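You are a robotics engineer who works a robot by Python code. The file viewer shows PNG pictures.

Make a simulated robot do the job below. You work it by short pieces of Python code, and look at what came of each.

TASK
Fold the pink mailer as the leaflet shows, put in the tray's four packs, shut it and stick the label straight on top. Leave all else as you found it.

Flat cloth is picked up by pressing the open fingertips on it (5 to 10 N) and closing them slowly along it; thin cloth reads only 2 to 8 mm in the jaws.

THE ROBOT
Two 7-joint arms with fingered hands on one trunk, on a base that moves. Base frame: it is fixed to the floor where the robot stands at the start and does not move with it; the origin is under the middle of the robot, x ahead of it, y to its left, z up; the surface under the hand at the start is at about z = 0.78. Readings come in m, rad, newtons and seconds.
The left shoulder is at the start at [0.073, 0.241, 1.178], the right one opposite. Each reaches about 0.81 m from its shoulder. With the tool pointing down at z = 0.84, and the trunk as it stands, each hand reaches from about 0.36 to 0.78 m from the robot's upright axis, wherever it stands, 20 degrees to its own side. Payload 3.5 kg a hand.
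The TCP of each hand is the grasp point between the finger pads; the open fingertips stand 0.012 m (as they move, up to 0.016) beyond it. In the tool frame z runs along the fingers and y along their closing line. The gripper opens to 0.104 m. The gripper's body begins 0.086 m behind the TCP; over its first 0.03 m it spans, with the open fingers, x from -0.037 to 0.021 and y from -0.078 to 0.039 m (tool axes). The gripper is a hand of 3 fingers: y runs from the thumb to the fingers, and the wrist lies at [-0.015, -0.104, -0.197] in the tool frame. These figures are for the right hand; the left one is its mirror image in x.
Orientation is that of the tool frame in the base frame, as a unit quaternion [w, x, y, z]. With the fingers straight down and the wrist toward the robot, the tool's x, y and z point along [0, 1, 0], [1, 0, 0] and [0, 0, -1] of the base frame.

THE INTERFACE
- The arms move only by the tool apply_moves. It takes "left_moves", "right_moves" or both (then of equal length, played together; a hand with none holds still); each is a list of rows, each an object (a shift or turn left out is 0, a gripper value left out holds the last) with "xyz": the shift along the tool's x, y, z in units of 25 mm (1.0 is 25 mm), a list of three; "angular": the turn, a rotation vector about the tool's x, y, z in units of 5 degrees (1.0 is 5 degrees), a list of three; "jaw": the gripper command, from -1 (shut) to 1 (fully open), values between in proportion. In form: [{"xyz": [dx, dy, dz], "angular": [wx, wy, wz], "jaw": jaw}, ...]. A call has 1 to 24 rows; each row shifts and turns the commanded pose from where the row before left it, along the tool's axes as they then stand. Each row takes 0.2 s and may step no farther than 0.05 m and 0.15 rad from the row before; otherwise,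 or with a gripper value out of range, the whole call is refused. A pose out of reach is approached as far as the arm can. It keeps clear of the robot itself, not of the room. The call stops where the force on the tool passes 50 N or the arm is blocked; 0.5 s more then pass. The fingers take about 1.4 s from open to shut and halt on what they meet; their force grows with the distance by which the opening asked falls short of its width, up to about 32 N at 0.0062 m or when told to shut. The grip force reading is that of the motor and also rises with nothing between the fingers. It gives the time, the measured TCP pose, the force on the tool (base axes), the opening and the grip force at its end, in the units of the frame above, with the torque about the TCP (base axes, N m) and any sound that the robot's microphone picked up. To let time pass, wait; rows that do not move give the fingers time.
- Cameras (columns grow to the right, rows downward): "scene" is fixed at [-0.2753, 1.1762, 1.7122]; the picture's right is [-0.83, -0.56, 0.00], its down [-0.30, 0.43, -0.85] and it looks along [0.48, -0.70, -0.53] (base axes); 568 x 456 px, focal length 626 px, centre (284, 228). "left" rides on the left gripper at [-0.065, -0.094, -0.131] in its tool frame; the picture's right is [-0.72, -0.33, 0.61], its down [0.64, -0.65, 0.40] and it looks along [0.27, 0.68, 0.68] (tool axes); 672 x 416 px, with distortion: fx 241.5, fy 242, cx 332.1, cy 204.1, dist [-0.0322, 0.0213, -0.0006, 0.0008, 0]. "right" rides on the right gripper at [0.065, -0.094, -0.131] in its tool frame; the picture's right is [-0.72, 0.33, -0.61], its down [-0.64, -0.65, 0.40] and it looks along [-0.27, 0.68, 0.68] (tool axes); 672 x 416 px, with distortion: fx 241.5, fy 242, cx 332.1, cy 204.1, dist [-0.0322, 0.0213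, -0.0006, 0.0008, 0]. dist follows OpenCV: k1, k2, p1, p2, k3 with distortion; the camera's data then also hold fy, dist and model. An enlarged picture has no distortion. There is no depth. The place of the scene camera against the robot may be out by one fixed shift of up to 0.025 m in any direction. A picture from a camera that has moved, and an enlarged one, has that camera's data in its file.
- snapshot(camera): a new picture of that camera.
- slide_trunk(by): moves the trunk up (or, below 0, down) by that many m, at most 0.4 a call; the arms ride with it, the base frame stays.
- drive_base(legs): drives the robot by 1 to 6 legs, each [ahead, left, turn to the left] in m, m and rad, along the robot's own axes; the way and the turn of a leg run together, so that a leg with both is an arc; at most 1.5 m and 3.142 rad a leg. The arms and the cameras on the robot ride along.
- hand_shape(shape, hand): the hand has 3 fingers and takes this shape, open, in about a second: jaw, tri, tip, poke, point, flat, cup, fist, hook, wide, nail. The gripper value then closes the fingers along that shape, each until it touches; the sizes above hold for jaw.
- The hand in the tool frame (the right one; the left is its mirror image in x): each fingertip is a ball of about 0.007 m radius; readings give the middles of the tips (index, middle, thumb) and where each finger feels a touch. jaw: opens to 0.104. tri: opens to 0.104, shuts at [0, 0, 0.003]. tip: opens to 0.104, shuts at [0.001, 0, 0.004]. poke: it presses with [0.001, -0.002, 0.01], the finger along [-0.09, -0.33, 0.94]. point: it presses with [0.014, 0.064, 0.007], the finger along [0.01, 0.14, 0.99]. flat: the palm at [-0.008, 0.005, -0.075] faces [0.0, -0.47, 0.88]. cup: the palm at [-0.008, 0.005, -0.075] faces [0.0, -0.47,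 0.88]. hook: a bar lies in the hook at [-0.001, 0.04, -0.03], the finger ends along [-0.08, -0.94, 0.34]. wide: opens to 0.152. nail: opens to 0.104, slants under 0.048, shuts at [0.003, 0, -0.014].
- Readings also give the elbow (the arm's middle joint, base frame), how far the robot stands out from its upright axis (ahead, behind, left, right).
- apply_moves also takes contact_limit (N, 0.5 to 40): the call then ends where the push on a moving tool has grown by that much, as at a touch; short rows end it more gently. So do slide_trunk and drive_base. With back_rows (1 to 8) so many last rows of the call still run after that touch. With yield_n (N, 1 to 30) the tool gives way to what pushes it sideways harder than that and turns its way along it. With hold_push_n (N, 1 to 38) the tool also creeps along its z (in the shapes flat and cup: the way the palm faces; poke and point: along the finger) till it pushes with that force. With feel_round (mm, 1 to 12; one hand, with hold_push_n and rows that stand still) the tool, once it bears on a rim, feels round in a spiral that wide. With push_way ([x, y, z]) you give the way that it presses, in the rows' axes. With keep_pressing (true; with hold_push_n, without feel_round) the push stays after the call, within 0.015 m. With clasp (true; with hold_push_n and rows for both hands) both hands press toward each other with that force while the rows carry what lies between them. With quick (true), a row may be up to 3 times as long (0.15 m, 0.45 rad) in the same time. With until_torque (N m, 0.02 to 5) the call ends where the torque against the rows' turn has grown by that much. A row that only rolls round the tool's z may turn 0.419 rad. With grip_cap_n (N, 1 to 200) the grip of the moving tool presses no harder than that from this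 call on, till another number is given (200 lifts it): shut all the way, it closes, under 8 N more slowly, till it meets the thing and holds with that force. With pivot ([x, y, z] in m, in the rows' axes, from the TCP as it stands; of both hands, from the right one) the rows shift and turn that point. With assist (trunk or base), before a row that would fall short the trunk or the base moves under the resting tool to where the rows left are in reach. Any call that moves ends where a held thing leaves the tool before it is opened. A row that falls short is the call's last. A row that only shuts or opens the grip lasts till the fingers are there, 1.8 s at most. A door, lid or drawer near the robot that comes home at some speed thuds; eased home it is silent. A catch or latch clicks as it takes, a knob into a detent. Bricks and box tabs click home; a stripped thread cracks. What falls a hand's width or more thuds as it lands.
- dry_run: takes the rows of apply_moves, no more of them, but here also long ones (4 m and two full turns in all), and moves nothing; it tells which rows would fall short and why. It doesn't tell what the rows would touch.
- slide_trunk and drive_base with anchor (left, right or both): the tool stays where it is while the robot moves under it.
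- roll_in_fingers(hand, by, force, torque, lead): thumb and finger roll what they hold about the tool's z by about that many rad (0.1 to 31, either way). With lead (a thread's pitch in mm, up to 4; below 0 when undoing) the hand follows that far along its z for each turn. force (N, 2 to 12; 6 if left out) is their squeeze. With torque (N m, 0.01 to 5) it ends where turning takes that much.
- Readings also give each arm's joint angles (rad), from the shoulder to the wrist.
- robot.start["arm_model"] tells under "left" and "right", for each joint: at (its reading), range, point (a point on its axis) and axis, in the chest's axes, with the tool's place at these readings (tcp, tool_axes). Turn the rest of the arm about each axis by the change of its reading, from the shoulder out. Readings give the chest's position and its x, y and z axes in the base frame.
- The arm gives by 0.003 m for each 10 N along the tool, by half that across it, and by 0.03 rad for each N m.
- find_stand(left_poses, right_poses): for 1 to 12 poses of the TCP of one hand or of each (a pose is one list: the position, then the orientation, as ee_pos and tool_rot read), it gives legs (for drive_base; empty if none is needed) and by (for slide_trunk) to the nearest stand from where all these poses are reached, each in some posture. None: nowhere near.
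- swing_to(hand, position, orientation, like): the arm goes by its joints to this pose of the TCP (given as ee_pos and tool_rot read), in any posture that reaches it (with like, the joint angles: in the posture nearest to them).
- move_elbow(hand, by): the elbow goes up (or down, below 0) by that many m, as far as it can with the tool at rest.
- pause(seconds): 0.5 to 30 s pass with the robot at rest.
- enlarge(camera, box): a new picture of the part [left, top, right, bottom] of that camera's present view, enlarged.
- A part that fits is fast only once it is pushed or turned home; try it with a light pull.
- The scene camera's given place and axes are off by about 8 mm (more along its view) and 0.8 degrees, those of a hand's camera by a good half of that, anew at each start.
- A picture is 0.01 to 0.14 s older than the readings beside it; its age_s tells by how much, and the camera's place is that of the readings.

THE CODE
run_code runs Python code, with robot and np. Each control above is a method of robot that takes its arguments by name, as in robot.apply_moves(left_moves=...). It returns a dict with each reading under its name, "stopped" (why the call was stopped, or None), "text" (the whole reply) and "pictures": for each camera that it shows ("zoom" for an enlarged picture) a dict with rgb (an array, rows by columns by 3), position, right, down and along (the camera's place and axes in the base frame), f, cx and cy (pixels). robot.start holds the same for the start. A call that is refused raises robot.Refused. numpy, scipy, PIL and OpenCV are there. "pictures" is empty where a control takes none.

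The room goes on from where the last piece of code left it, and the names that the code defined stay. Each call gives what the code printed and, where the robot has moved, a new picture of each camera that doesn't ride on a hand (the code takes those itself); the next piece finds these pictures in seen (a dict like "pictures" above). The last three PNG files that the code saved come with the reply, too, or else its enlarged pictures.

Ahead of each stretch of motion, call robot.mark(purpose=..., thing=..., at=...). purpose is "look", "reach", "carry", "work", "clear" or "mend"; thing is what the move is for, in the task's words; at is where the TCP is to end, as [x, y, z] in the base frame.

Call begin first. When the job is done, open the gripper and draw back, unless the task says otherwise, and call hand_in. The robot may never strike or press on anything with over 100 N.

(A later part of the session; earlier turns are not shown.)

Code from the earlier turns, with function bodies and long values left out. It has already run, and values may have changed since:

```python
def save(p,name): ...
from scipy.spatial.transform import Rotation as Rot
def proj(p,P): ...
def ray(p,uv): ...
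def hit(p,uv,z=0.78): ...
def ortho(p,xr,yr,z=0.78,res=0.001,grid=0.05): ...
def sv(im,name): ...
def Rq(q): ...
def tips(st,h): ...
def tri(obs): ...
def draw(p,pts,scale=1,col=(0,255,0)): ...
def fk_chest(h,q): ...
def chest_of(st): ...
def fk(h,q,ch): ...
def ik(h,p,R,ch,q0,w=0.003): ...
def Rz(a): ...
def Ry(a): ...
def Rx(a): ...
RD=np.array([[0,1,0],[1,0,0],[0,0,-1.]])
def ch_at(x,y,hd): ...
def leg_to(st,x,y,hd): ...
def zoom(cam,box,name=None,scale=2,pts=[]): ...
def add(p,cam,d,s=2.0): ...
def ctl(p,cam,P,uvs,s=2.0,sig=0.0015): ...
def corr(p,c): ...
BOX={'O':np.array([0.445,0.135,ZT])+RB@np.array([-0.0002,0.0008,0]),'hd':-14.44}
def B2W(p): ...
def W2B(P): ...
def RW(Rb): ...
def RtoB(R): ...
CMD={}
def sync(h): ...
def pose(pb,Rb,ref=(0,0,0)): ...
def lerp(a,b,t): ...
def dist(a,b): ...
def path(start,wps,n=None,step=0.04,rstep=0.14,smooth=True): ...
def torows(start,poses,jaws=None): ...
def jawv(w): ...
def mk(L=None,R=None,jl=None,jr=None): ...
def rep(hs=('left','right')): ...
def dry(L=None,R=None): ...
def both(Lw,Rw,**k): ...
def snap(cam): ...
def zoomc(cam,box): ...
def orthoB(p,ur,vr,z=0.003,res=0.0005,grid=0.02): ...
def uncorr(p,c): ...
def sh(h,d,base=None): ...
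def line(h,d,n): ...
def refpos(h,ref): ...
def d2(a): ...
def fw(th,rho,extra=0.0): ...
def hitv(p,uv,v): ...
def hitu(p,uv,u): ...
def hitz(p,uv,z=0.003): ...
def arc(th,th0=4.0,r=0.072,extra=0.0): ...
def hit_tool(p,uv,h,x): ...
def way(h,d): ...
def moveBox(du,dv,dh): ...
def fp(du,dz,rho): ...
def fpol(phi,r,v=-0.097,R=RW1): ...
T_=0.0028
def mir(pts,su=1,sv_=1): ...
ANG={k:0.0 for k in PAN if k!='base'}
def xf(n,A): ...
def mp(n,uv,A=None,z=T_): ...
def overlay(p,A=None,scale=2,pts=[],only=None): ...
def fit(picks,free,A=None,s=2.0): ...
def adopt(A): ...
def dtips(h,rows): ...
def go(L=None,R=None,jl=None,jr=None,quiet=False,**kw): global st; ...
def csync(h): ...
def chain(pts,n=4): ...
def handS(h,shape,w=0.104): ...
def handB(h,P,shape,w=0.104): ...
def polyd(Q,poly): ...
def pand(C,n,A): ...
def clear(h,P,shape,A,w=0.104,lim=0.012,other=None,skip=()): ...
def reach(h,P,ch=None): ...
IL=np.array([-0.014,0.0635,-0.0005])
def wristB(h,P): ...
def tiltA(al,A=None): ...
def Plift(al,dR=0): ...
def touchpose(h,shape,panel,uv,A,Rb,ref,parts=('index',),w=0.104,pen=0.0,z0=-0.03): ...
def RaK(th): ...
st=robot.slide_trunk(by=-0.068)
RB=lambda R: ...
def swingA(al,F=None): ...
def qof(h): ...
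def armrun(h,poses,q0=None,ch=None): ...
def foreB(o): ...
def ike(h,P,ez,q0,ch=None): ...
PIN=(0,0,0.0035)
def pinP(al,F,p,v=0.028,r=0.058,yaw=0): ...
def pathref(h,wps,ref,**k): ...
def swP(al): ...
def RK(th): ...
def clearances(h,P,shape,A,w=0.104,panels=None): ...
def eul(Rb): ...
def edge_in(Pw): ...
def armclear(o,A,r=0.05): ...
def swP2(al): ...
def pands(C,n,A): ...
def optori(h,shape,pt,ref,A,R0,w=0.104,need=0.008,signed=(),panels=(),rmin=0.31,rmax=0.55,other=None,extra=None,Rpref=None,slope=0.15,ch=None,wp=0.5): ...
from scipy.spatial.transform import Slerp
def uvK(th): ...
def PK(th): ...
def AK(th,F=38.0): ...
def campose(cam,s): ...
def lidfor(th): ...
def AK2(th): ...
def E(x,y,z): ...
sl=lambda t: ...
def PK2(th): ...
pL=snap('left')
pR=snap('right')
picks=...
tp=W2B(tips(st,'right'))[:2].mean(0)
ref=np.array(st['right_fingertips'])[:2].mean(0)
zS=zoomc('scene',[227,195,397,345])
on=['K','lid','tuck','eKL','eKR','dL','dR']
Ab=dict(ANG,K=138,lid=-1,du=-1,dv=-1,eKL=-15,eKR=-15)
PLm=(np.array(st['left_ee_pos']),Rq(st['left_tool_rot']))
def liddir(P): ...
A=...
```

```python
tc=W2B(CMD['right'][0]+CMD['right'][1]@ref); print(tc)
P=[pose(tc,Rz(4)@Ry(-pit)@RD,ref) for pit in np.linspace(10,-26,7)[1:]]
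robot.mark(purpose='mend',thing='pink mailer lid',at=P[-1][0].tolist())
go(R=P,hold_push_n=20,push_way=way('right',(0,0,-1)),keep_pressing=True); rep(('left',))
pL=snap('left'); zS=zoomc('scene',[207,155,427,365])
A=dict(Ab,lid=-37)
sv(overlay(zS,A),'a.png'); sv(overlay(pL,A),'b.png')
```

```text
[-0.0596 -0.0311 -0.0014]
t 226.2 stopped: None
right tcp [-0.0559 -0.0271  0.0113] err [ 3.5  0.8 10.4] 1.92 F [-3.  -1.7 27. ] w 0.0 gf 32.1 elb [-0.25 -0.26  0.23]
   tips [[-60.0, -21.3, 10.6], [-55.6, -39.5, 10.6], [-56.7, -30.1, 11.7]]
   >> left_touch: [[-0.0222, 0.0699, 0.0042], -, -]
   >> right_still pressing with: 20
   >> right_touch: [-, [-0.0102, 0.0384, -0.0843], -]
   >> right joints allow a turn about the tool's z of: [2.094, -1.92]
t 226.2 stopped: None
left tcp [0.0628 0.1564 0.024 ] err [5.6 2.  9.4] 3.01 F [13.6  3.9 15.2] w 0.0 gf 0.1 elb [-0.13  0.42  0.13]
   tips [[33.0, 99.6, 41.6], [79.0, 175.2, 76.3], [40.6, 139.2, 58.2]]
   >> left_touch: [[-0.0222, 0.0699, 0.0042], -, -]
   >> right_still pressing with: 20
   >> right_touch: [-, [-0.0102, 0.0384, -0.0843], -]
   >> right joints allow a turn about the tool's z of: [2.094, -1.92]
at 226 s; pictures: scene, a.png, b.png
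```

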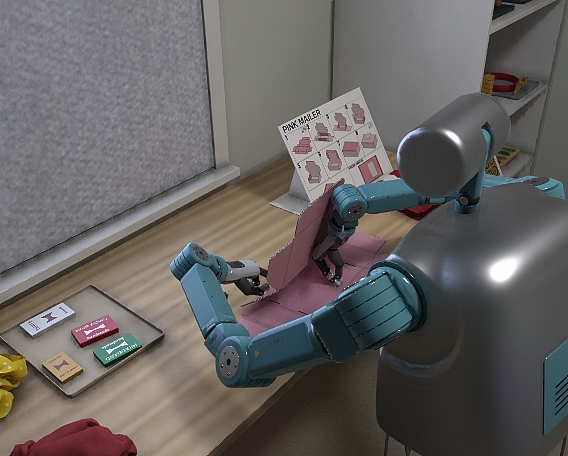

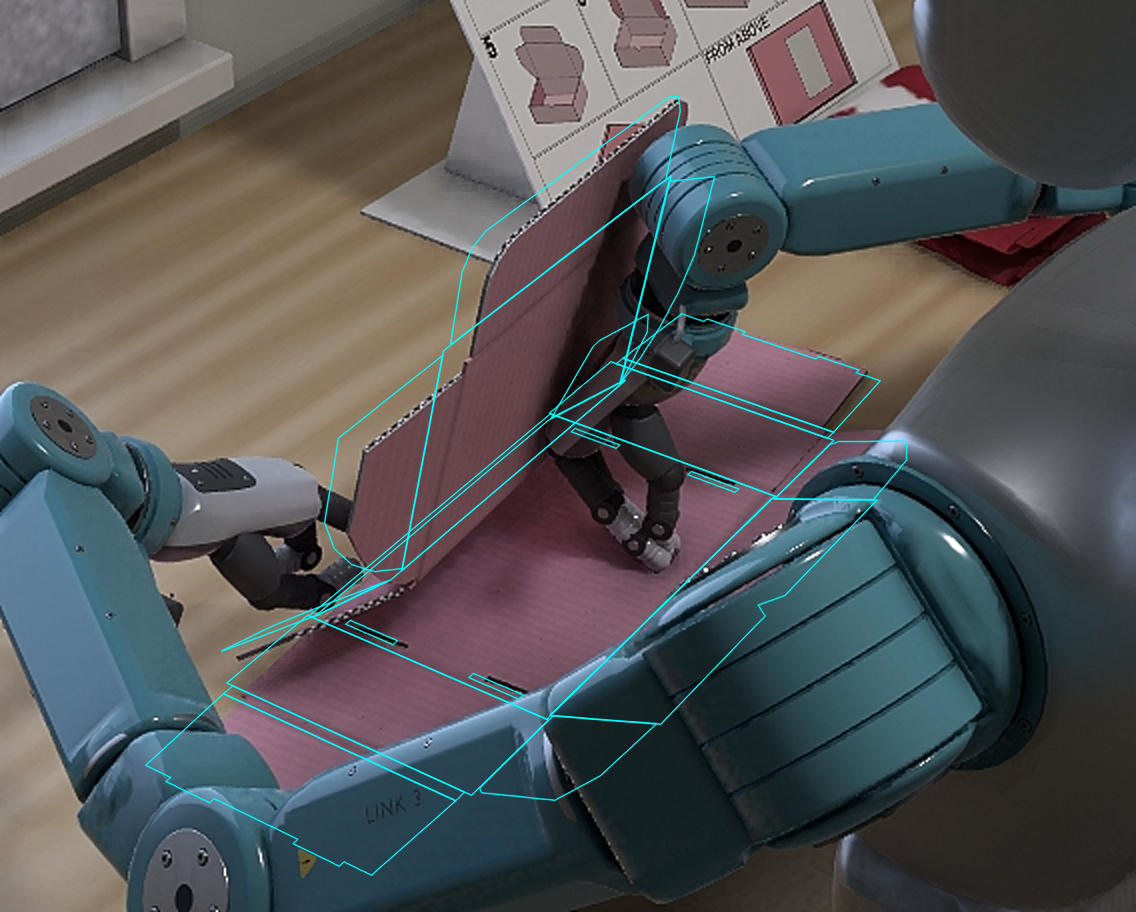

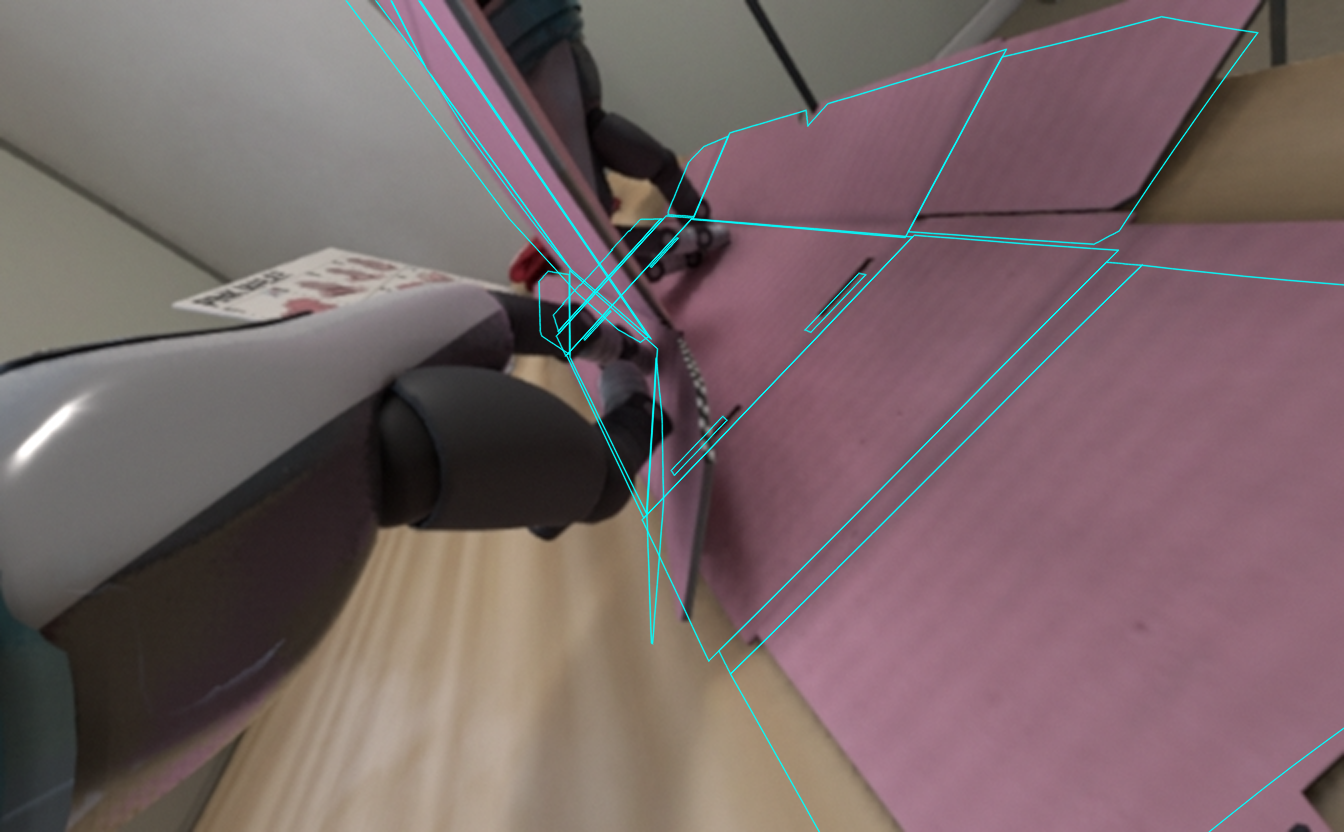

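```python
csync('right'); csync('left')
tc=W2B(CMD['right'][0]+CMD['right'][1]@ref); print(tc)
PL=[PK2(t) for t in (146,132,118,104,92,80)]
keep=CMD['left']; CMD['left']=PL[-1]
PL+=pathref('left',[pose((0.106,0.125,0.055),E(-12,4,-98),IL),pose((0.106,0.172,0.042),E(-12,4,-98),IL)],IL,n=3); CMD['left']=keep
PR=[pose(tc,Rz(4)@Ry(-pit)@RD,ref) for pit in np.linspace(-26,4,10)[1:]]
robot.mark(purpose='reach',thing='pink mailer back left ear',at=PL[-1][0].tolist())
go(L=PL,R=PR)
ANG.update(K=82,lid=0)
pL=snap('left'); pR=snap('right'); zS=zoomc('scene',[207,155,427,365])
sv(overlay(zS),'a.png'); sv(overlay(pL),'b.png'); sv(overlay(pR),'c.png')
```

```text
[-0.0609 -0.0314 -0.004 ]
t 229.1 stopped: None
left tcp [0.1299 0.2307 0.0267] err [ 1.2 -0.4 -0.6] 0.34 F [ 0.1 -0.6 -0.2] w 0.096 gf 0.1 elb [-0.1   0.43  0.18]
   tips [[108.6, 173.0, 40.4], [145.3, 248.0, 79.8], [109.2, 210.4, 60.2]]
right tcp [-0.0608 -0.0266  0.0121] err [ 1.2  1.8 13.9] 0.44 F [-6.2 -1.5 28.4] w 0.0 gf 32.1 elb [-0.31 -0.3   0.21]
   tips [[-63.0, -21.0, 10.2], [-60.1, -38.2, 9.7], [-61.1, -29.0, 11.5]]
   >> right_touch: [-, -, [-0.0023, -0.0018, 0.0037]]
   >> left joints allow a turn about the tool's z of: [0.349, -3.665]
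   >> right joints allow a turn about the tool's z of: [1.745, -4.014]
at 229 s; pictures: scene, a.png, b.png, c.png
```

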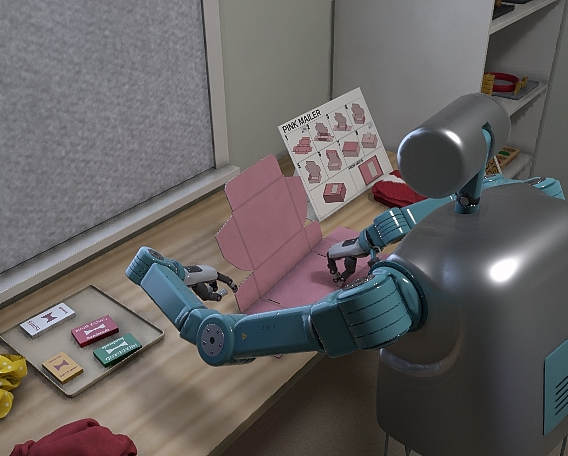

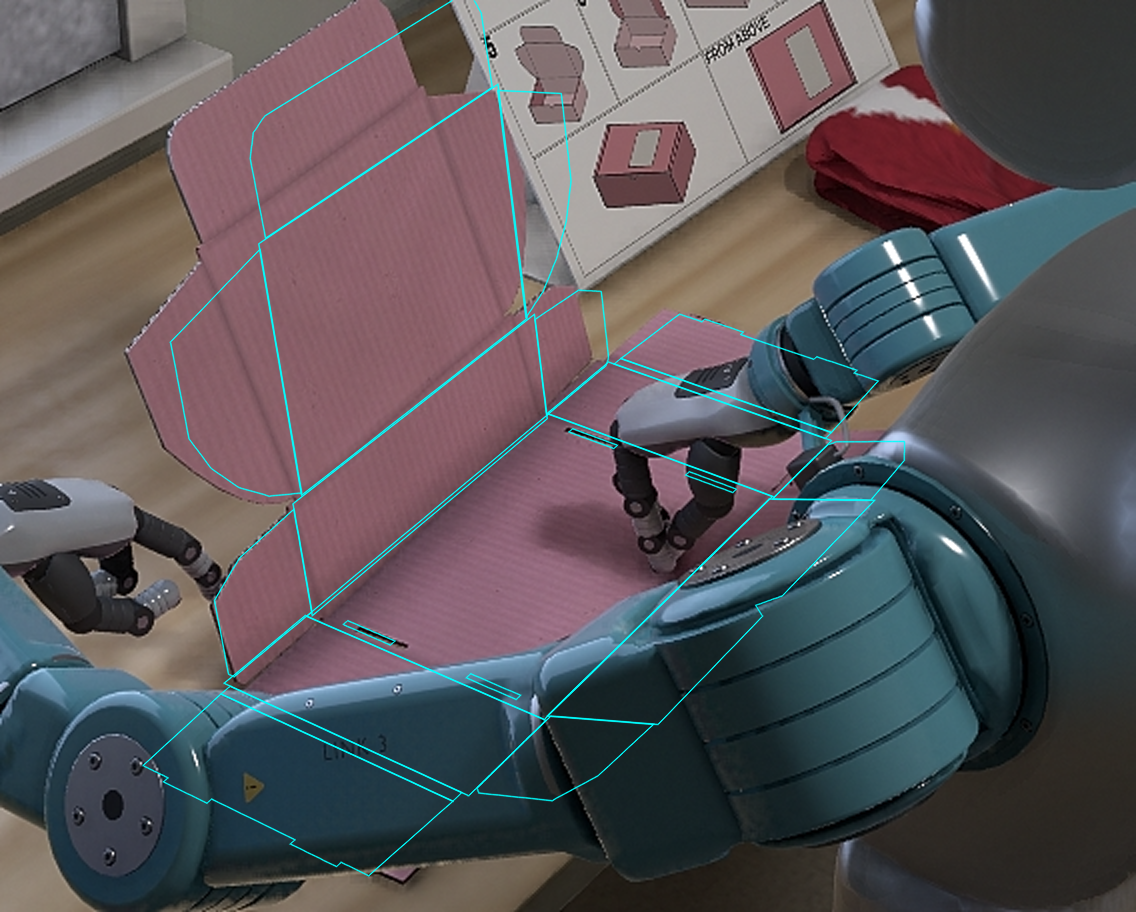

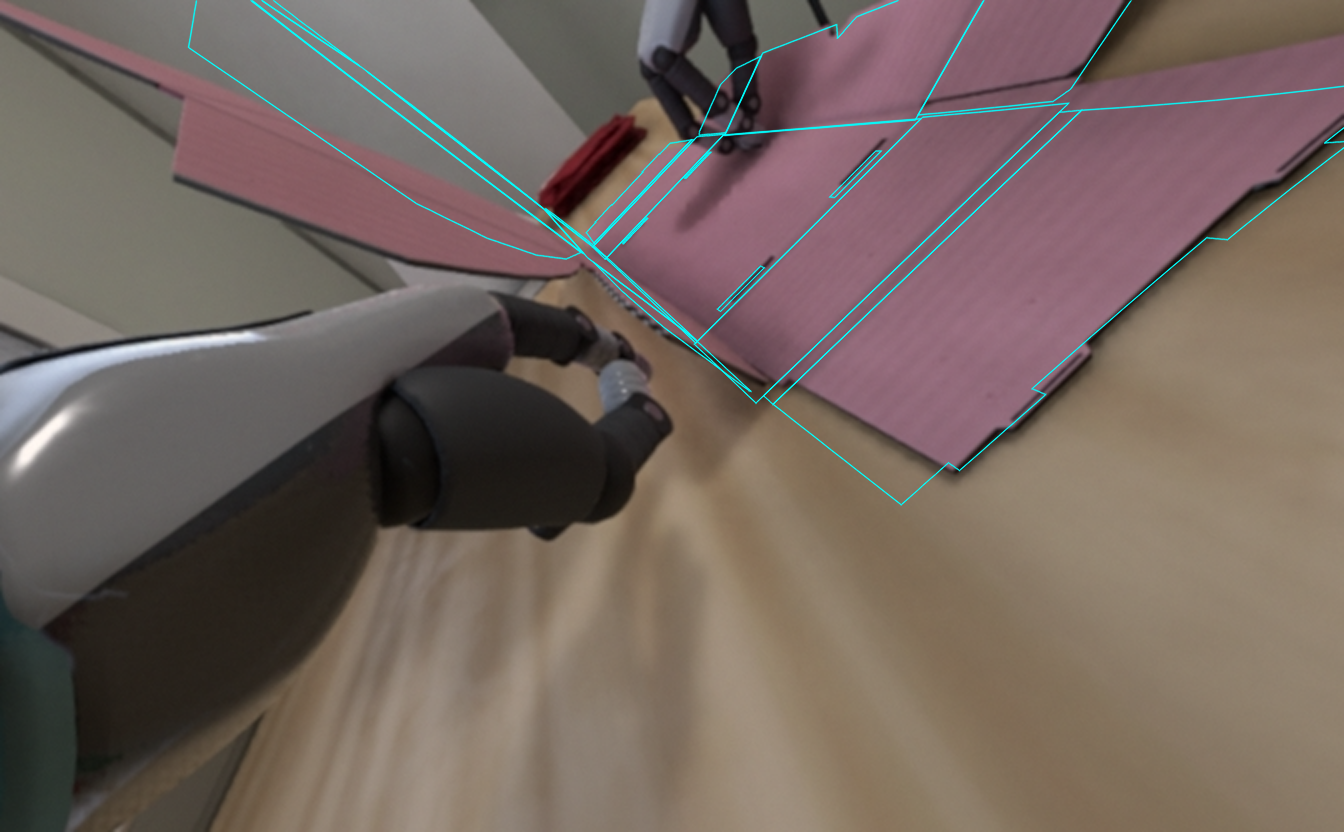

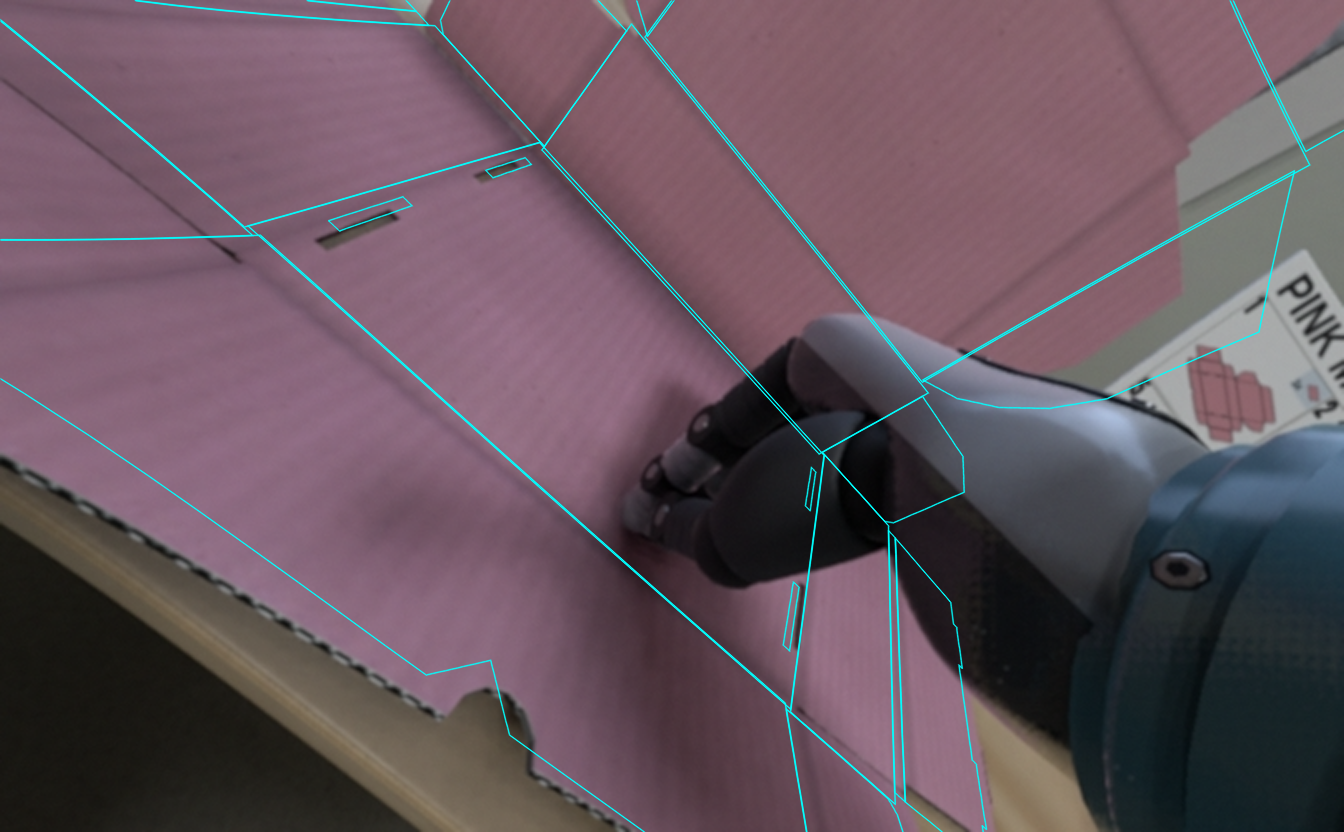

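```python
picks=[(zS,'iR',(-0.073,-0.2737),(866,371)),(zS,'iR',(0.073,-0.2737),(667,309)),(zS,'iL',(-0.073,0.2737),(404,882)),(zS,'dL',(0.277,0.176),(127,353)),(zS,'dL',(0.219,0.176),(163,445)),(zS,'lid',(0.3085,0.113),(197,247)),(zS,'lid',(0.3085,-0.113),(423,88)),(zS,'eKR',(0.1337,-0.1945),(581,289)),(zS,'eKL',(0.1337,0.1945),(214,603)),(zS,'lid',(0.154,-0.113),(513,313)),
 (zS,'base',(0.0254,0.1168),(407,645)),(pL,'iL',(0.073,0.2737),(955,473)),(pL,'dL',(0.277,0.176),(174,176)),(pL,'base',(-0.058,0.1168),(886,140)),(pL,'base',(0.0254,0.1168),(773,259)),(pR,'base',(-0.058,0.1168),(320,243)),(pR,'base',(-0.0254,0.1168),(397,215)),(pR,'F',(-0.1522,0.011),(443,716)),(pR,'F',(-0.1522,-0.011),(533,771)),(pR,'lid',(0.3085,-0.113),(1190,155)),(pR,'dR',(0.277,-0.176),(1182,295))]
A1=fit(picks,['du','dv','dh','F','K','lid','dL','dR','eKL','eKR'],dict(ANG,K=80,lid=-12))
sv(overlay(zS,A1),'a.png'); adopt(A1); print(BOX); rep()
```

```text
{'du': np.float64(-2.6), 'dv': np.float64(-1.3), 'dh': np.float64(2.9), 'F': np.float64(19.8), 'K': np.float64(74.4), 'lid': np.float64(-6.5), 'dL': np.float64(-15.5), 'dR': np.float64(2.9), 'eKL': np.float64(-2.6), 'eKR': np.float64(0.9)} res mm [-0.2  1.  -2.5  1.4 -1.4  0.2 -1.4  0.6  0.6  3.2 -0.4  0.4 -0.1 -1.6 -0.   0.2 -0.1  2.8 -4.1  2.7 -0.9  1.8 -0.9 -1.4  1.9 -0.1 -0.7 -0.5  0.3 -2.   1.2
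  0.4 -0.1 -0.9  0.7  0.4 -0.6 -0.4  0.5  1.4 -0.1  2.4]
{'O': array([0.3744, 0.0948, 0.78  ]), 'hd': np.float64(1.6485829914542458)}
t 229.1 stopped: None
left tcp [0.1438 0.2251 0.0267] err [ 1.2 -0.5 -0.6] 0.34 F [ 0.1 -0.6 -0.2] w 0.096 gf 0.1 elb [-0.08  0.44  0.18]
   tips [[119.7, 168.5, 40.4], [160.1, 241.6, 79.8], [122.2, 205.8, 60.2]]
right tcp [-0.0594 -0.0223  0.0121] err [ 1.3  1.7 13.9] 0.44 F [-6.2 -1.2 28.4] w 0.0 gf 32.1 elb [-0.32 -0.28  0.21]
   tips [[-61.4, -16.7, 10.2], [-59.3, -34.0, 9.7], [-59.9, -24.8, 11.5]]
   >> right_touch: [-, -, [-0.0023, -0.0018, 0.0037]]
   >> left joints allow a turn about the tool's z of: [0.349, -3.665]
   >> right joints allow a turn about the tool's z of: [1.745, -4.014]
at 229 s; pictures: a.png
```

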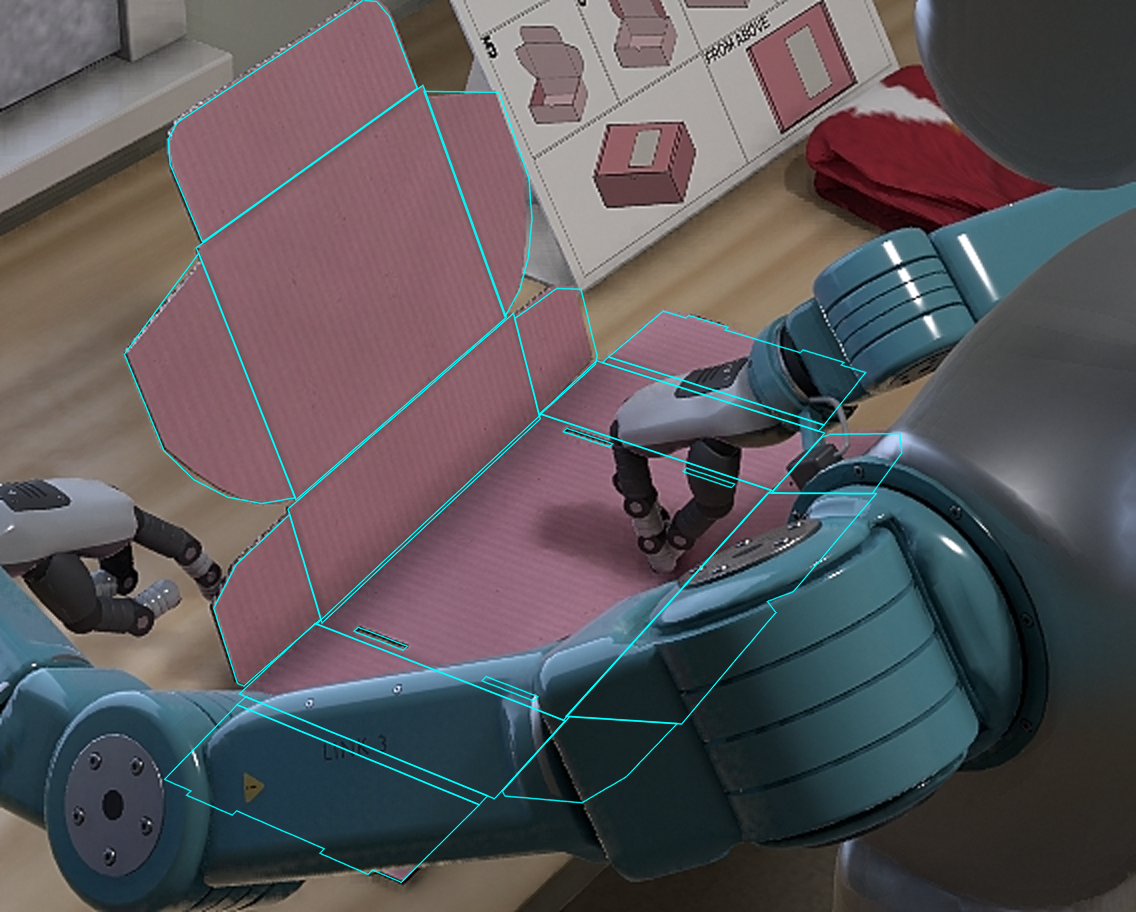

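```python
oth=handB('right',(np.array(st['right_ee_pos']),Rq(st['right_tool_rot'])),'jaw',0.0)
def AE(e): return dict(ANG,eKL=e,K=74.4+float(np.interp(e,[0,25,60,90,150],[0,11,7,0,-7])))
def ptE(e): return mp('eKL',(0.0795+0.034,0.12+0.055),AE(e),z=-0.0072)
Rk=RB(CMD['left'][1]); KEYE={}; prev=None; q=qof('left')
for e in(0,25,50,75,100,125,150):
    A=AE(e); pt=ptE(e)
    Rpref=E(np.interp(e,[0,90,150],[-18,-22,-5]),np.interp(e,[0,90,150],[8,0,-18]),np.interp(e,[0,90,150],[-98,-80,-45]))
    Rk,c=optori('left','point',pt,IL,A,Rk,signed=['eKL'],panels=['dL','lid','K','F','eFL','oL','iL'],need=0.012,slope=0.22,rmin=0.34,rmax=0.555,other=oth,Rpref=Rpref,wp=1.0)
    P=pose(pt,Rk,IL); KEYE[e]=Rk
    o=armrun('left',path(prev or CMD['left'],[P],n=3),q)[-1]; q=o['q']; prev=P
    print(e,eul(Rk),round(c,2),np.round(pt,3),wristB('left',P),reach('left',P),'m %.2f j%d'%(o['m'],o['j']),[x for x in clear('left',P,'point',A,lim=0.018,other=oth)],armclear(o,A))
```

```text
0 [-16.  17. -92.] 0.14 [0.097 0.175 0.032] [0.19  0.383 0.157] 0.556 m 0.35 j5 [(0, 'index', 'eKL'), (12, 'thumb', 'eKL')] (0.107, 'table')
25 [-17.  12. -93.] 0.02 [0.067 0.173 0.037] [0.142 0.387 0.164] 0.508 m 0.43 j5 [(0, 'index', 'eKL')] (0.081, 'table')
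50 [-19.   8. -90.] 0.01 [0.048 0.162 0.04 ] [0.104 0.382 0.167] 0.471 m 0.52 j5 [(0, 'index', 'eKL')] (0.067, 'table')
75 [-20.   4. -87.] 0.02 [0.037 0.143 0.045] [0.071 0.368 0.17 ] 0.44 m 0.62 j5 [(0, 'index', 'eKL')] (0.06, 'table')
100 [-20.   1. -81.] 0.03 [0.036 0.119 0.05 ] [0.039 0.346 0.176] 0.412 m 0.71 j5 [(0, 'index', 'eKL')] (0.058, 'table')
125 [-17.  -5. -71.] 0.09 [0.044 0.095 0.05 ] [-0.003  0.312  0.187] 0.377 m 0.58 j3 [(0, 'index', 'eKL')] (0.058, 'table')
150 [-11. -12. -58.] 0.13 [0.06  0.077 0.046] [-0.043  0.266  0.19 ] 0.356 m 0.48 j3 [(0, 'index', 'eKL')] (0.061, 'table')
at 229 s; pictures: none, as the robot has not moved
```

```python
ks=sorted(KEYE); SLE=Slerp(ks,Rot.from_matrix(np.array([KEYE[k] for k in ks])))
def PE(e): return pose(ptE(e),SLE(np.clip(e,0,150)).as_matrix(),IL)
P=[lerp(CMD['left'],PE(0),0.55)]+[PE(e) for e in (0,16,33,50,67,84,101,118,133,146)]
print(max(np.degrees(dist(a,b)[1]) for a,b in zip([CMD['left']]+P,P)))
robot.mark(purpose='work',thing='pink mailer back left ear',at=P[-1][0].tolist())
go(L=P); rep(('right',))
A=AE(146)
pL=snap('left'); pR=snap('right'); zS=zoomc('scene',[207,175,407,355])
sv(overlay(zS,A),'a.png'); sv(overlay(pL,A),'b.png'); sv(overlay(pR,A),'c.png')
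```

```text
8.477070840801723
t 231.8 stopped: None
left tcp [0.0374 0.1389 0.0297] err [-0.8  0.  -0.1] 0.09 F [-1.2  1.   0.9] w 0.0001 gf 0.1 elb [-0.21  0.45  0.06]
   tips [[57.6, 79.0, 46.3], [32.0, 162.5, 82.3], [31.1, 110.4, 62.9]]
   >> left_touch: [[-0.0102, 0.0709, 0.0056], -, -]
   >> right_touch: [-, -, [-0.0024, -0.0024, 0.0039]]
   >> left joints allow a turn about the tool's z of: [3.491, -0.873]
t 231.8 stopped: None
right tcp [-0.0593 -0.0223  0.012 ] err [ 1.4  1.7 13.8] 0.5 F [-7.2 -1.3 27.3] w 0.0 gf 32.4 elb [-0.32 -0.28  0.21]
   tips [[-61.3, -16.7, 10.0], [-59.2, -34.0, 9.6], [-59.8, -24.8, 11.4]]
   >> left_touch: [[-0.0102, 0.0709, 0.0056], -, -]
   >> right_touch: [-, -, [-0.0024, -0.0024, 0.0039]]
   >> left joints allow a turn about the tool's z of: [3.491, -0.873]
at 232 s; pictures: scene, a.png, b.png, c.png
```

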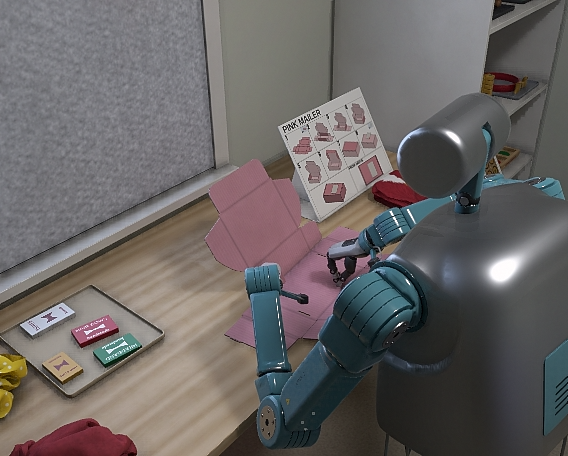

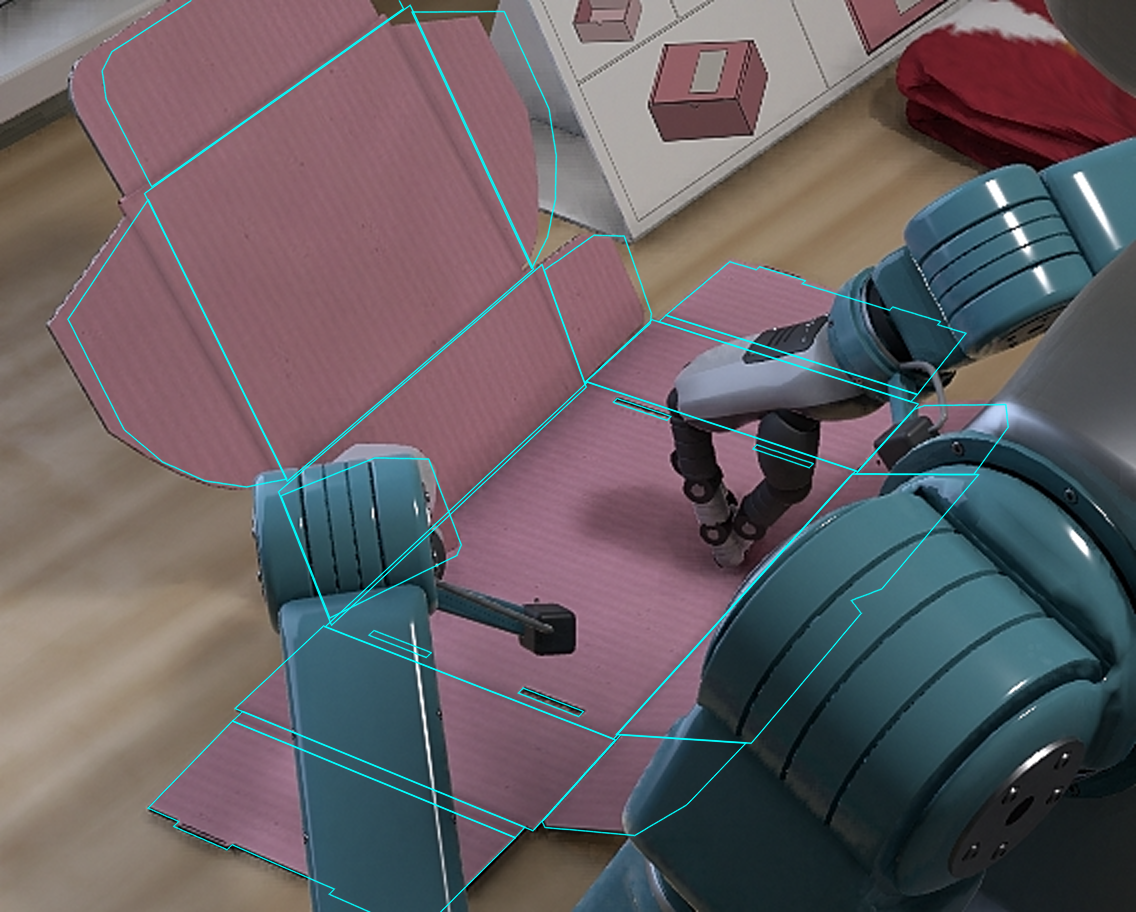

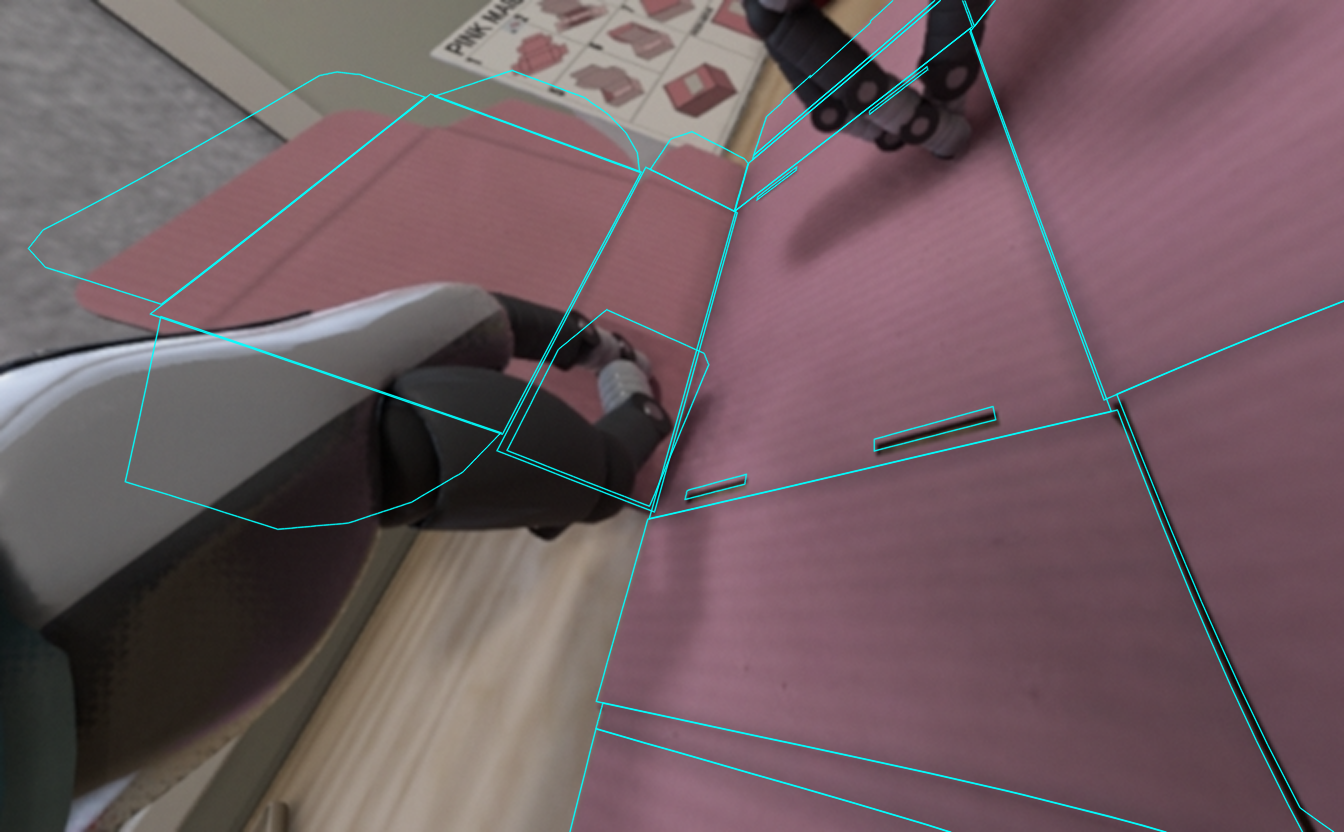

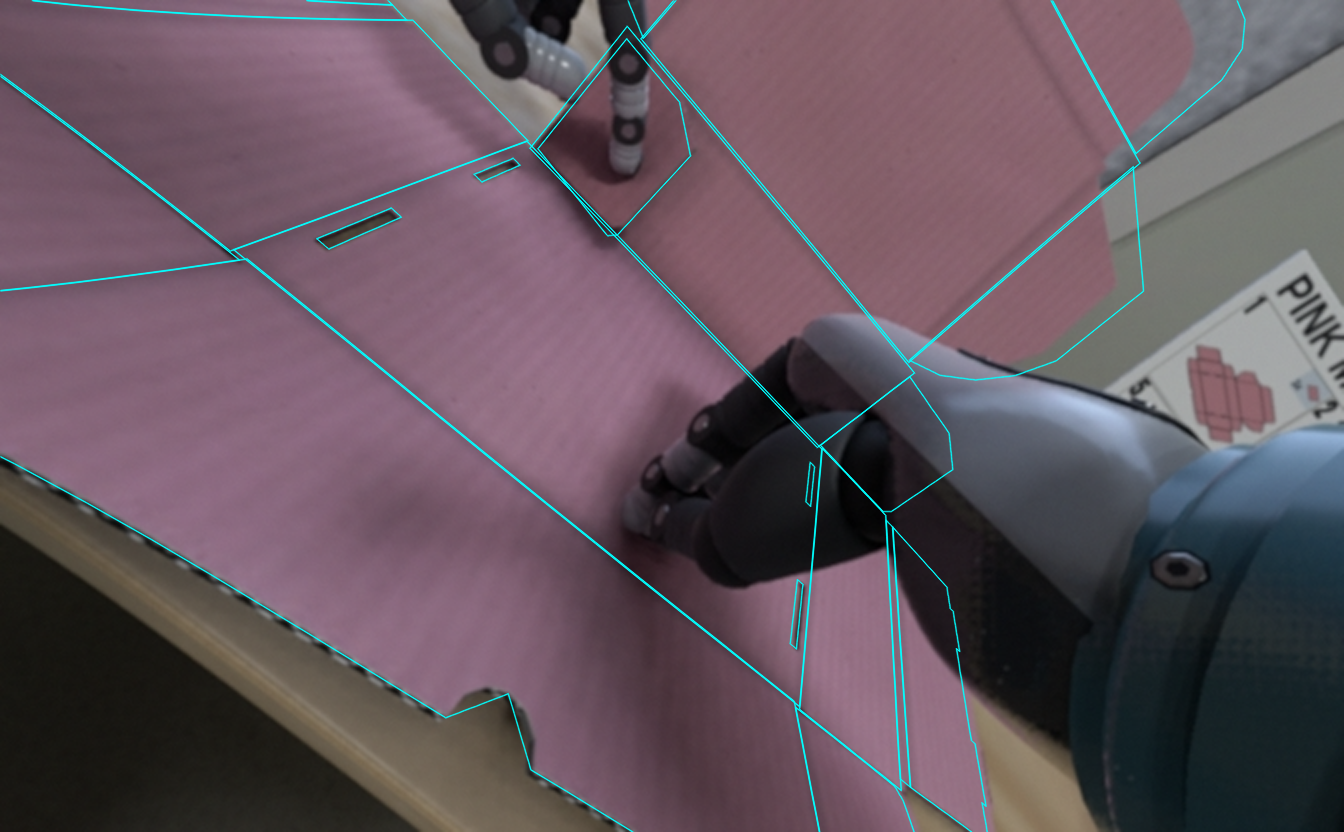

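```python
ANG.update(eKL=76.0)
def minclear(h,P,shape,As,w=0.104,skip=('base',),lim=0.03):
    out=[]
    for A in As: out+=[x for x in clear(h,P,shape,A,w=w,lim=lim,skip=skip) if x[2]!='table']
    seen_=set(); res=[]
    for x in sorted(out):
        if x[1:] not in seen_: res.append(x); seen_.add(x[1:])
    return res[:4]
As=[dict(ANG,F=f) for f in(20,70,90,110,125,140)]+[dict(ANG,K=88),dict(ANG,eKL=65),dict(ANG,eKL=90)]
for pt in[(0.02,0.03),(0.03,0.02),(0.035,0.0),(0.025,0.045)]:
  for o_ in[(-5,0,-60),(0,0,-75),(8,0,-75),(8,-8,-75),(0,-8,-60),(12,0,-60)]:
    P=pose((*pt,0.0098),E(*o_),IL); print(pt,o_,reach('left',P),minclear('left',P,'point',As))
```

```text
(0.02, 0.03) (-5, 0, -60) 0.387 [(-6, 'thumb', 'F'), (2, 'thumb', 'eFL'), (6, 'middle', 'eKL'), (18, 'palm2', 'eKL')]
(0.02, 0.03) (0, 0, -75) 0.42 [(3, 'thumb', 'eKL'), (8, 'middle', 'eKL'), (13, 'thumb', 'F'), (20, 'thumb', 'eFL')]
(0.02, 0.03) (8, 0, -75) 0.43 [(10, 'thumb', 'eKL'), (15, 'middle', 'eKL'), (15, 'thumb', 'F'), (28, 'thumb', 'eFL')]
(0.02, 0.03) (8, -8, -75) 0.409 [(10, 'thumb', 'F'), (15, 'middle', 'eKL'), (16, 'thumb', 'eKL'), (22, 'thumb', 'eFL')]
(0.02, 0.03) (0, -8, -60) 0.375 [(-10, 'thumb', 'F'), (3, 'thumb', 'eFL'), (12, 'middle', 'eKL'), (17, 'middle', 'F')]
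(0.02, 0.03) (12, 0, -60) 0.41 [(2, 'thumb', 'F'), (20, 'middle', 'eKL'), (26, 'thumb', 'eFL'), (27, 'middle', 'F')]
(0.03, 0.02) (-5, 0, -60) 0.4 [(3, 'thumb', 'F'), (14, 'middle', 'eKL'), (14, 'thumb', 'eKL'), (15, 'thumb', 'eFL')]
(0.03, 0.02) (0, 0, -75) 0.433 [(-1, 'thumb', 'eKL'), (18, 'middle', 'eKL'), (20, 'middle', 'K'), (20, 'middle', 'lid')]
(0.03, 0.02) (8, 0, -75) 0.443 [(11, 'thumb', 'eKL'), (21, 'middle', 'K'), (21, 'middle', 'lid'), (23, 'palm2', 'lid')]
(0.03, 0.02) (8, -8, -75) 0.423 [(14, 'thumb', 'eKL'), (19, 'thumb', 'F'), (25, 'middle', 'eKL'), (27, 'middle', 'K')]
(0.03, 0.02) (0, -8, -60) 0.388 [(-2, 'thumb', 'F'), (15, 'thumb', 'eFL'), (19, 'middle', 'eKL'), (26, 'thumb', 'eKL')]
(0.03, 0.02) (12, 0, -60) 0.424 [(10, 'thumb', 'F'), (29, 'middle', 'eKL')]
(0.035, 0.0) (-5, 0, -60) 0.415 [(7, 'thumb', 'F'), (19, 'thumb', 'eKL'), (26, 'middle', 'K'), (26, 'middle', 'lid')]
(0.035, 0.0) (0, 0, -75) 0.448 [(14, 'thumb', 'eKL'), (15, 'middle', 'K'), (15, 'middle', 'lid'), (17, 'palm2', 'lid')]
(0.035, 0.0) (8, 0, -75) 0.459 [(16, 'middle', 'K'), (16, 'middle', 'lid'), (18, 'palm2', 'lid'), (27, 'palm2', 'K')]
(0.035, 0.0) (8, -8, -75) 0.439 [(22, 'middle', 'K'), (24, 'middle', 'lid'), (24, 'thumb', 'F'), (29, 'thumb', 'eKL')]
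(0.035, 0.0) (0, -8, -60) 0.404 [(2, 'thumb', 'F')]
(0.035, 0.0) (12, 0, -60) 0.441 [(15, 'thumb', 'F'), (28, 'middle', 'K'), (28, 'middle', 'lid')]
(0.025, 0.045) (-5, 0, -60) 0.384 [(-9, 'middle', 'eKL'), (-1, 'thumb', 'F'), (1, 'thumb', 'eFL'), (8, 'palm2', 'eKL')]
(0.025, 0.045) (0, 0, -75) 0.417 [(-7, 'middle', 'eKL'), (-4, 'thumb', 'eKL'), (16, 'palm2', 'eKL'), (18, 'thumb', 'F')]
(0.025, 0.045) (8, 0, -75) 0.425 [(0, 'middle', 'eKL'), (1, 'thumb', 'eKL'), (20, 'thumb', 'F'), (26, 'middle', 'K')]
(0.025, 0.045) (8, -8, -75) 0.404 [(0, 'middle', 'eKL'), (6, 'thumb', 'eKL'), (14, 'thumb', 'F'), (20, 'thumb', 'eFL')]
(0.025, 0.045) (0, -8, -60) 0.37 [(-6, 'thumb', 'F'), (-3, 'middle', 'eKL'), (-2, 'thumb', 'eFL'), (18, 'palm2', 'eKL')]
(0.025, 0.045) (12, 0, -60) 0.404 [(4, 'middle', 'eKL'), (6, 'thumb', 'F'), (20, 'thumb', 'eFL'), (23, 'thumb', 'eKL')]
at 232 s; pictures: none, as the robot has not moved
```

```python
csync('right')
def pinF(F,p,v,r=0.056,yaw=0):
    return pose(mp('F',(-0.0795-r,v),dict(ANG,F=F),z=T_/2),Rz(yaw)@Ry(-p)@RD,PIN)
for v in(-0.035,-0.05,-0.07):
  for p,yaw in[(36,0),(36,10),(42,8)]:
    Pp=pinF(38,p,v,yaw=yaw); Pre=(Pp[0]+RW(np.array([-0.016,0,0.006])),Pp[1])
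    P=path(CMD['right'],[pose((-0.075,v,0.06),Ry(-12)@RD,PIN),Pre,Pp],n=10)
    a,_=mk(None,P); r=robot.dry_run(**a)
    print(v,p,yaw,reach('right',Pre),clear('right',Pp,'jaw',ANG,w=0.046,lim=0.01),r['text'].split('\n')[0][:150])
```

```text
-0.035 36 0 0.231 [(-3, 'thumb', 'F')] right hand would fall short: row 7, 8, 9 (row 7: joint 4 at its end (1 is at the shoulder); short by 0.011 m and 0.052 rad; another posture of the arm
-0.035 36 10 0.237 [(-4, 'thumb', 'F')] right hand would fall short: row 7, 8 (row 7: joint 4 at its end (1 is at the shoulder); short by 0.006 m and 0.035 rad; another posture of the arm re
-0.035 42 8 0.248 [(-3, 'thumb', 'F'), (8, 'thumb', 'table')] every row is in reach
-0.05 36 0 0.232 [(-3, 'thumb', 'F')] right hand would fall short: row 7, 8, 9 (row 7: joint 4 at its end (1 is at the shoulder); short by 0.009 m and 0.052 rad; another posture of the arm
-0.05 36 10 0.24 [(-4, 'thumb', 'F')] every row is in reach
-0.05 42 8 0.251 [(-3, 'thumb', 'F'), (8, 'thumb', 'table')] every row is in reach
-0.07 36 0 0.234 [(-3, 'thumb', 'F')] right hand would fall short: row 7, 8, 9 (row 7: joint 4 at its end (1 is at the shoulder); short by 0.004 m and 0.017 rad; another posture of the arm
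-0.07 36 10 0.245 [(-4, 'thumb', 'F')] every row is in reach
-0.07 42 8 0.255 [(-3, 'thumb', 'F'), (8, 'thumb', 'table')] every row is in reach
at 232 s; pictures: scene
```

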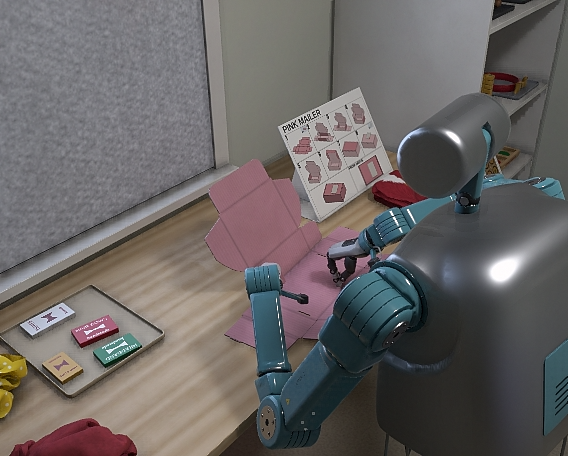

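```python
best=None
for pt,o_ in[((0.03,0.028),(4,-6,-76)),((0.035,0.03),(0,-4,-78)),((0.035,0.02),(0,-4,-78)),((0.03,0.02),(2,-4,-80))]:
    Ph=pose((*pt,0.0098),E(*o_),IL); othL=handB('left',Ph,'point')
    out=[]
    for F,p in[(28,45),(60,22),(90,0),(115,-14),(130,-22),(138,-27)]:
        P=pinF(F,p,-0.06,yaw=3); A=dict(ANG,F=F)
        out.append([x for x in clear('right',P,'jaw',A,w=0.003,lim=0.015,other=othL,skip=('F',))][:1])
    print(pt,o_,minclear('left',Ph,'point',As)[:2],out)
```

```text
(0.03, 0.028) (4, -6, -76) [(2, 'thumb', 'eKL'), (14, 'middle', 'eKL')] [[(14, 'thumb', 'table')], [], [], [], [], []]
(0.035, 0.03) (0, -4, -78) [(-12, 'thumb', 'eKL'), (8, 'middle', 'eKL')] [[(14, 'thumb', 'table')], [], [], [], [], []]
(0.035, 0.02) (0, -4, -78) [(-4, 'thumb', 'eKL'), (17, 'middle', 'K')] [[(14, 'thumb', 'table')], [], [], [], [], []]
(0.03, 0.02) (2, -4, -80) [(-1, 'thumb', 'eKL'), (20, 'middle', 'eKL')] [[(14, 'thumb', 'table')], [], [], [], [], []]
at 232 s; pictures: none, as the robot has not moved
```

```python
RLh=E(7,-6,-76); Ph=pose((0.028,0.01,0.0098),RLh,IL); othL=handB('left',Ph,'point')
print(minclear('left',Ph,'point',As), [clear('right',pinF(F,p,-0.058,yaw=3),'jaw',dict(ANG,F=F),w=0.003,lim=0.01,other=othL,skip=('F',))[:1] for F,p in[(115,-14),(130,-22),(138,-27)]])
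print(clear('left',Ph,'point',ANG,lim=0.01,other=oth,skip=('base',)))
Lw=[pose((0.046,0.058,0.047),E(-6,-12,-62),IL),pose((0.036,0.025,0.04),E(2,-9,-70),IL),pose((0.028,0.01,0.014),RLh,IL)]
PL=pathref('left',Lw,IL,step=0.02,rstep=0.12)
robot.mark(purpose='reach',thing='pink mailer base',at=PL[-1][0].tolist())
go(L=PL,quiet=True)
robot.mark(purpose='work',thing='pink mailer base',at=PL[-1][0].tolist())
go(L=[CMD['left']]*4,hold_push_n=18,push_way=way('left',(0,0,-1)),keep_pressing=True)
csync('right')
Pp=pinF(28,45,-0.058,yaw=5); Pre=(Pp[0]+RW(np.array([-0.022,0,0.009])),Pp[1])
Rw=[pose((-0.066,-0.028,0.03),Rz(4)@Ry(-8)@RD,PIN),pose((-0.115,-0.05,0.062),Rz(5)@Ry(-32)@RD,PIN),(Pre[0]+np.array([0,0,0.006]),Pre[1]),Pp]
PR=pathref('right',Rw,PIN,step=0.024,rstep=0.13); jr=[-1]*3+[jawv(0.028)]*(len(PR)-3)
for p in PR: print(np.round(W2B(p[0]),3),clear('right',p,'jaw',ANG,w=0.028,lim=0.007,skip=('base',))[:2],reach('right',p))
r=dry(None,PR)
```

```text
[(20, 'thumb', 'F'), (20, 'thumb', 'eKL'), (27, 'middle', 'K'), (29, 'middle', 'lid')] [[], [], []]
[(3, 'index', 'table')]
t 234.5 stopped: None
left tcp [0.026  0.0727 0.0137] err [-0.3 -1.9 -7.5] 2.0 F [-2.8  4.9 15.3] w 0.0962 gf 0.0 elb [-0.12  0.39  0.12]
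   tips [[27.4, 10.3, 7.7], [27.1, 77.1, 72.3], [12.1, 37.3, 36.3]]
   >> left_mean force: [-1.27, 3.3, 9.11]
   >> left_still pressing with: 18
   >> left_touch: [[-0.0191, 0.0669, 0.0047], -, -]
   >> right_mean force: [-5.8, -2.07, 26.22]
   >> left joints allow a turn about the tool's z of: [1.571, -1.92]
[-0.064 -0.027  0.021] [(3, 'thumb', 'F')] 0.313
[-0.073 -0.031  0.038] [] 0.29
[-0.088 -0.037  0.047] [] 0.264
[-0.103 -0.044  0.056] [] 0.244
[-0.117 -0.05   0.065] [] 0.232
[-0.137 -0.055  0.054] [(4, 'thumb', 'F')] 0.239
[-0.15  -0.058  0.043] [] 0.256
[-0.131 -0.058  0.03 ] [(0, 'thumb', 'F'), (5, 'thumb', 'table')] 0.276
right hand would fall short: row 5 (row 5: joint 4 at its end (1 is at the shoulder); short by 0.012 m and 0.07 rad; another posture of the arm reaches the last pose; with assist the robot looks for a place from which the rows are in reach)
right fingertips at the last pose, as now bent (base frame): [[0.243, 0.039, 0.807], [0.247, 0.021, 0.808], [0.244, 0.03, 0.81]]
at 235 s; pictures: scene
```

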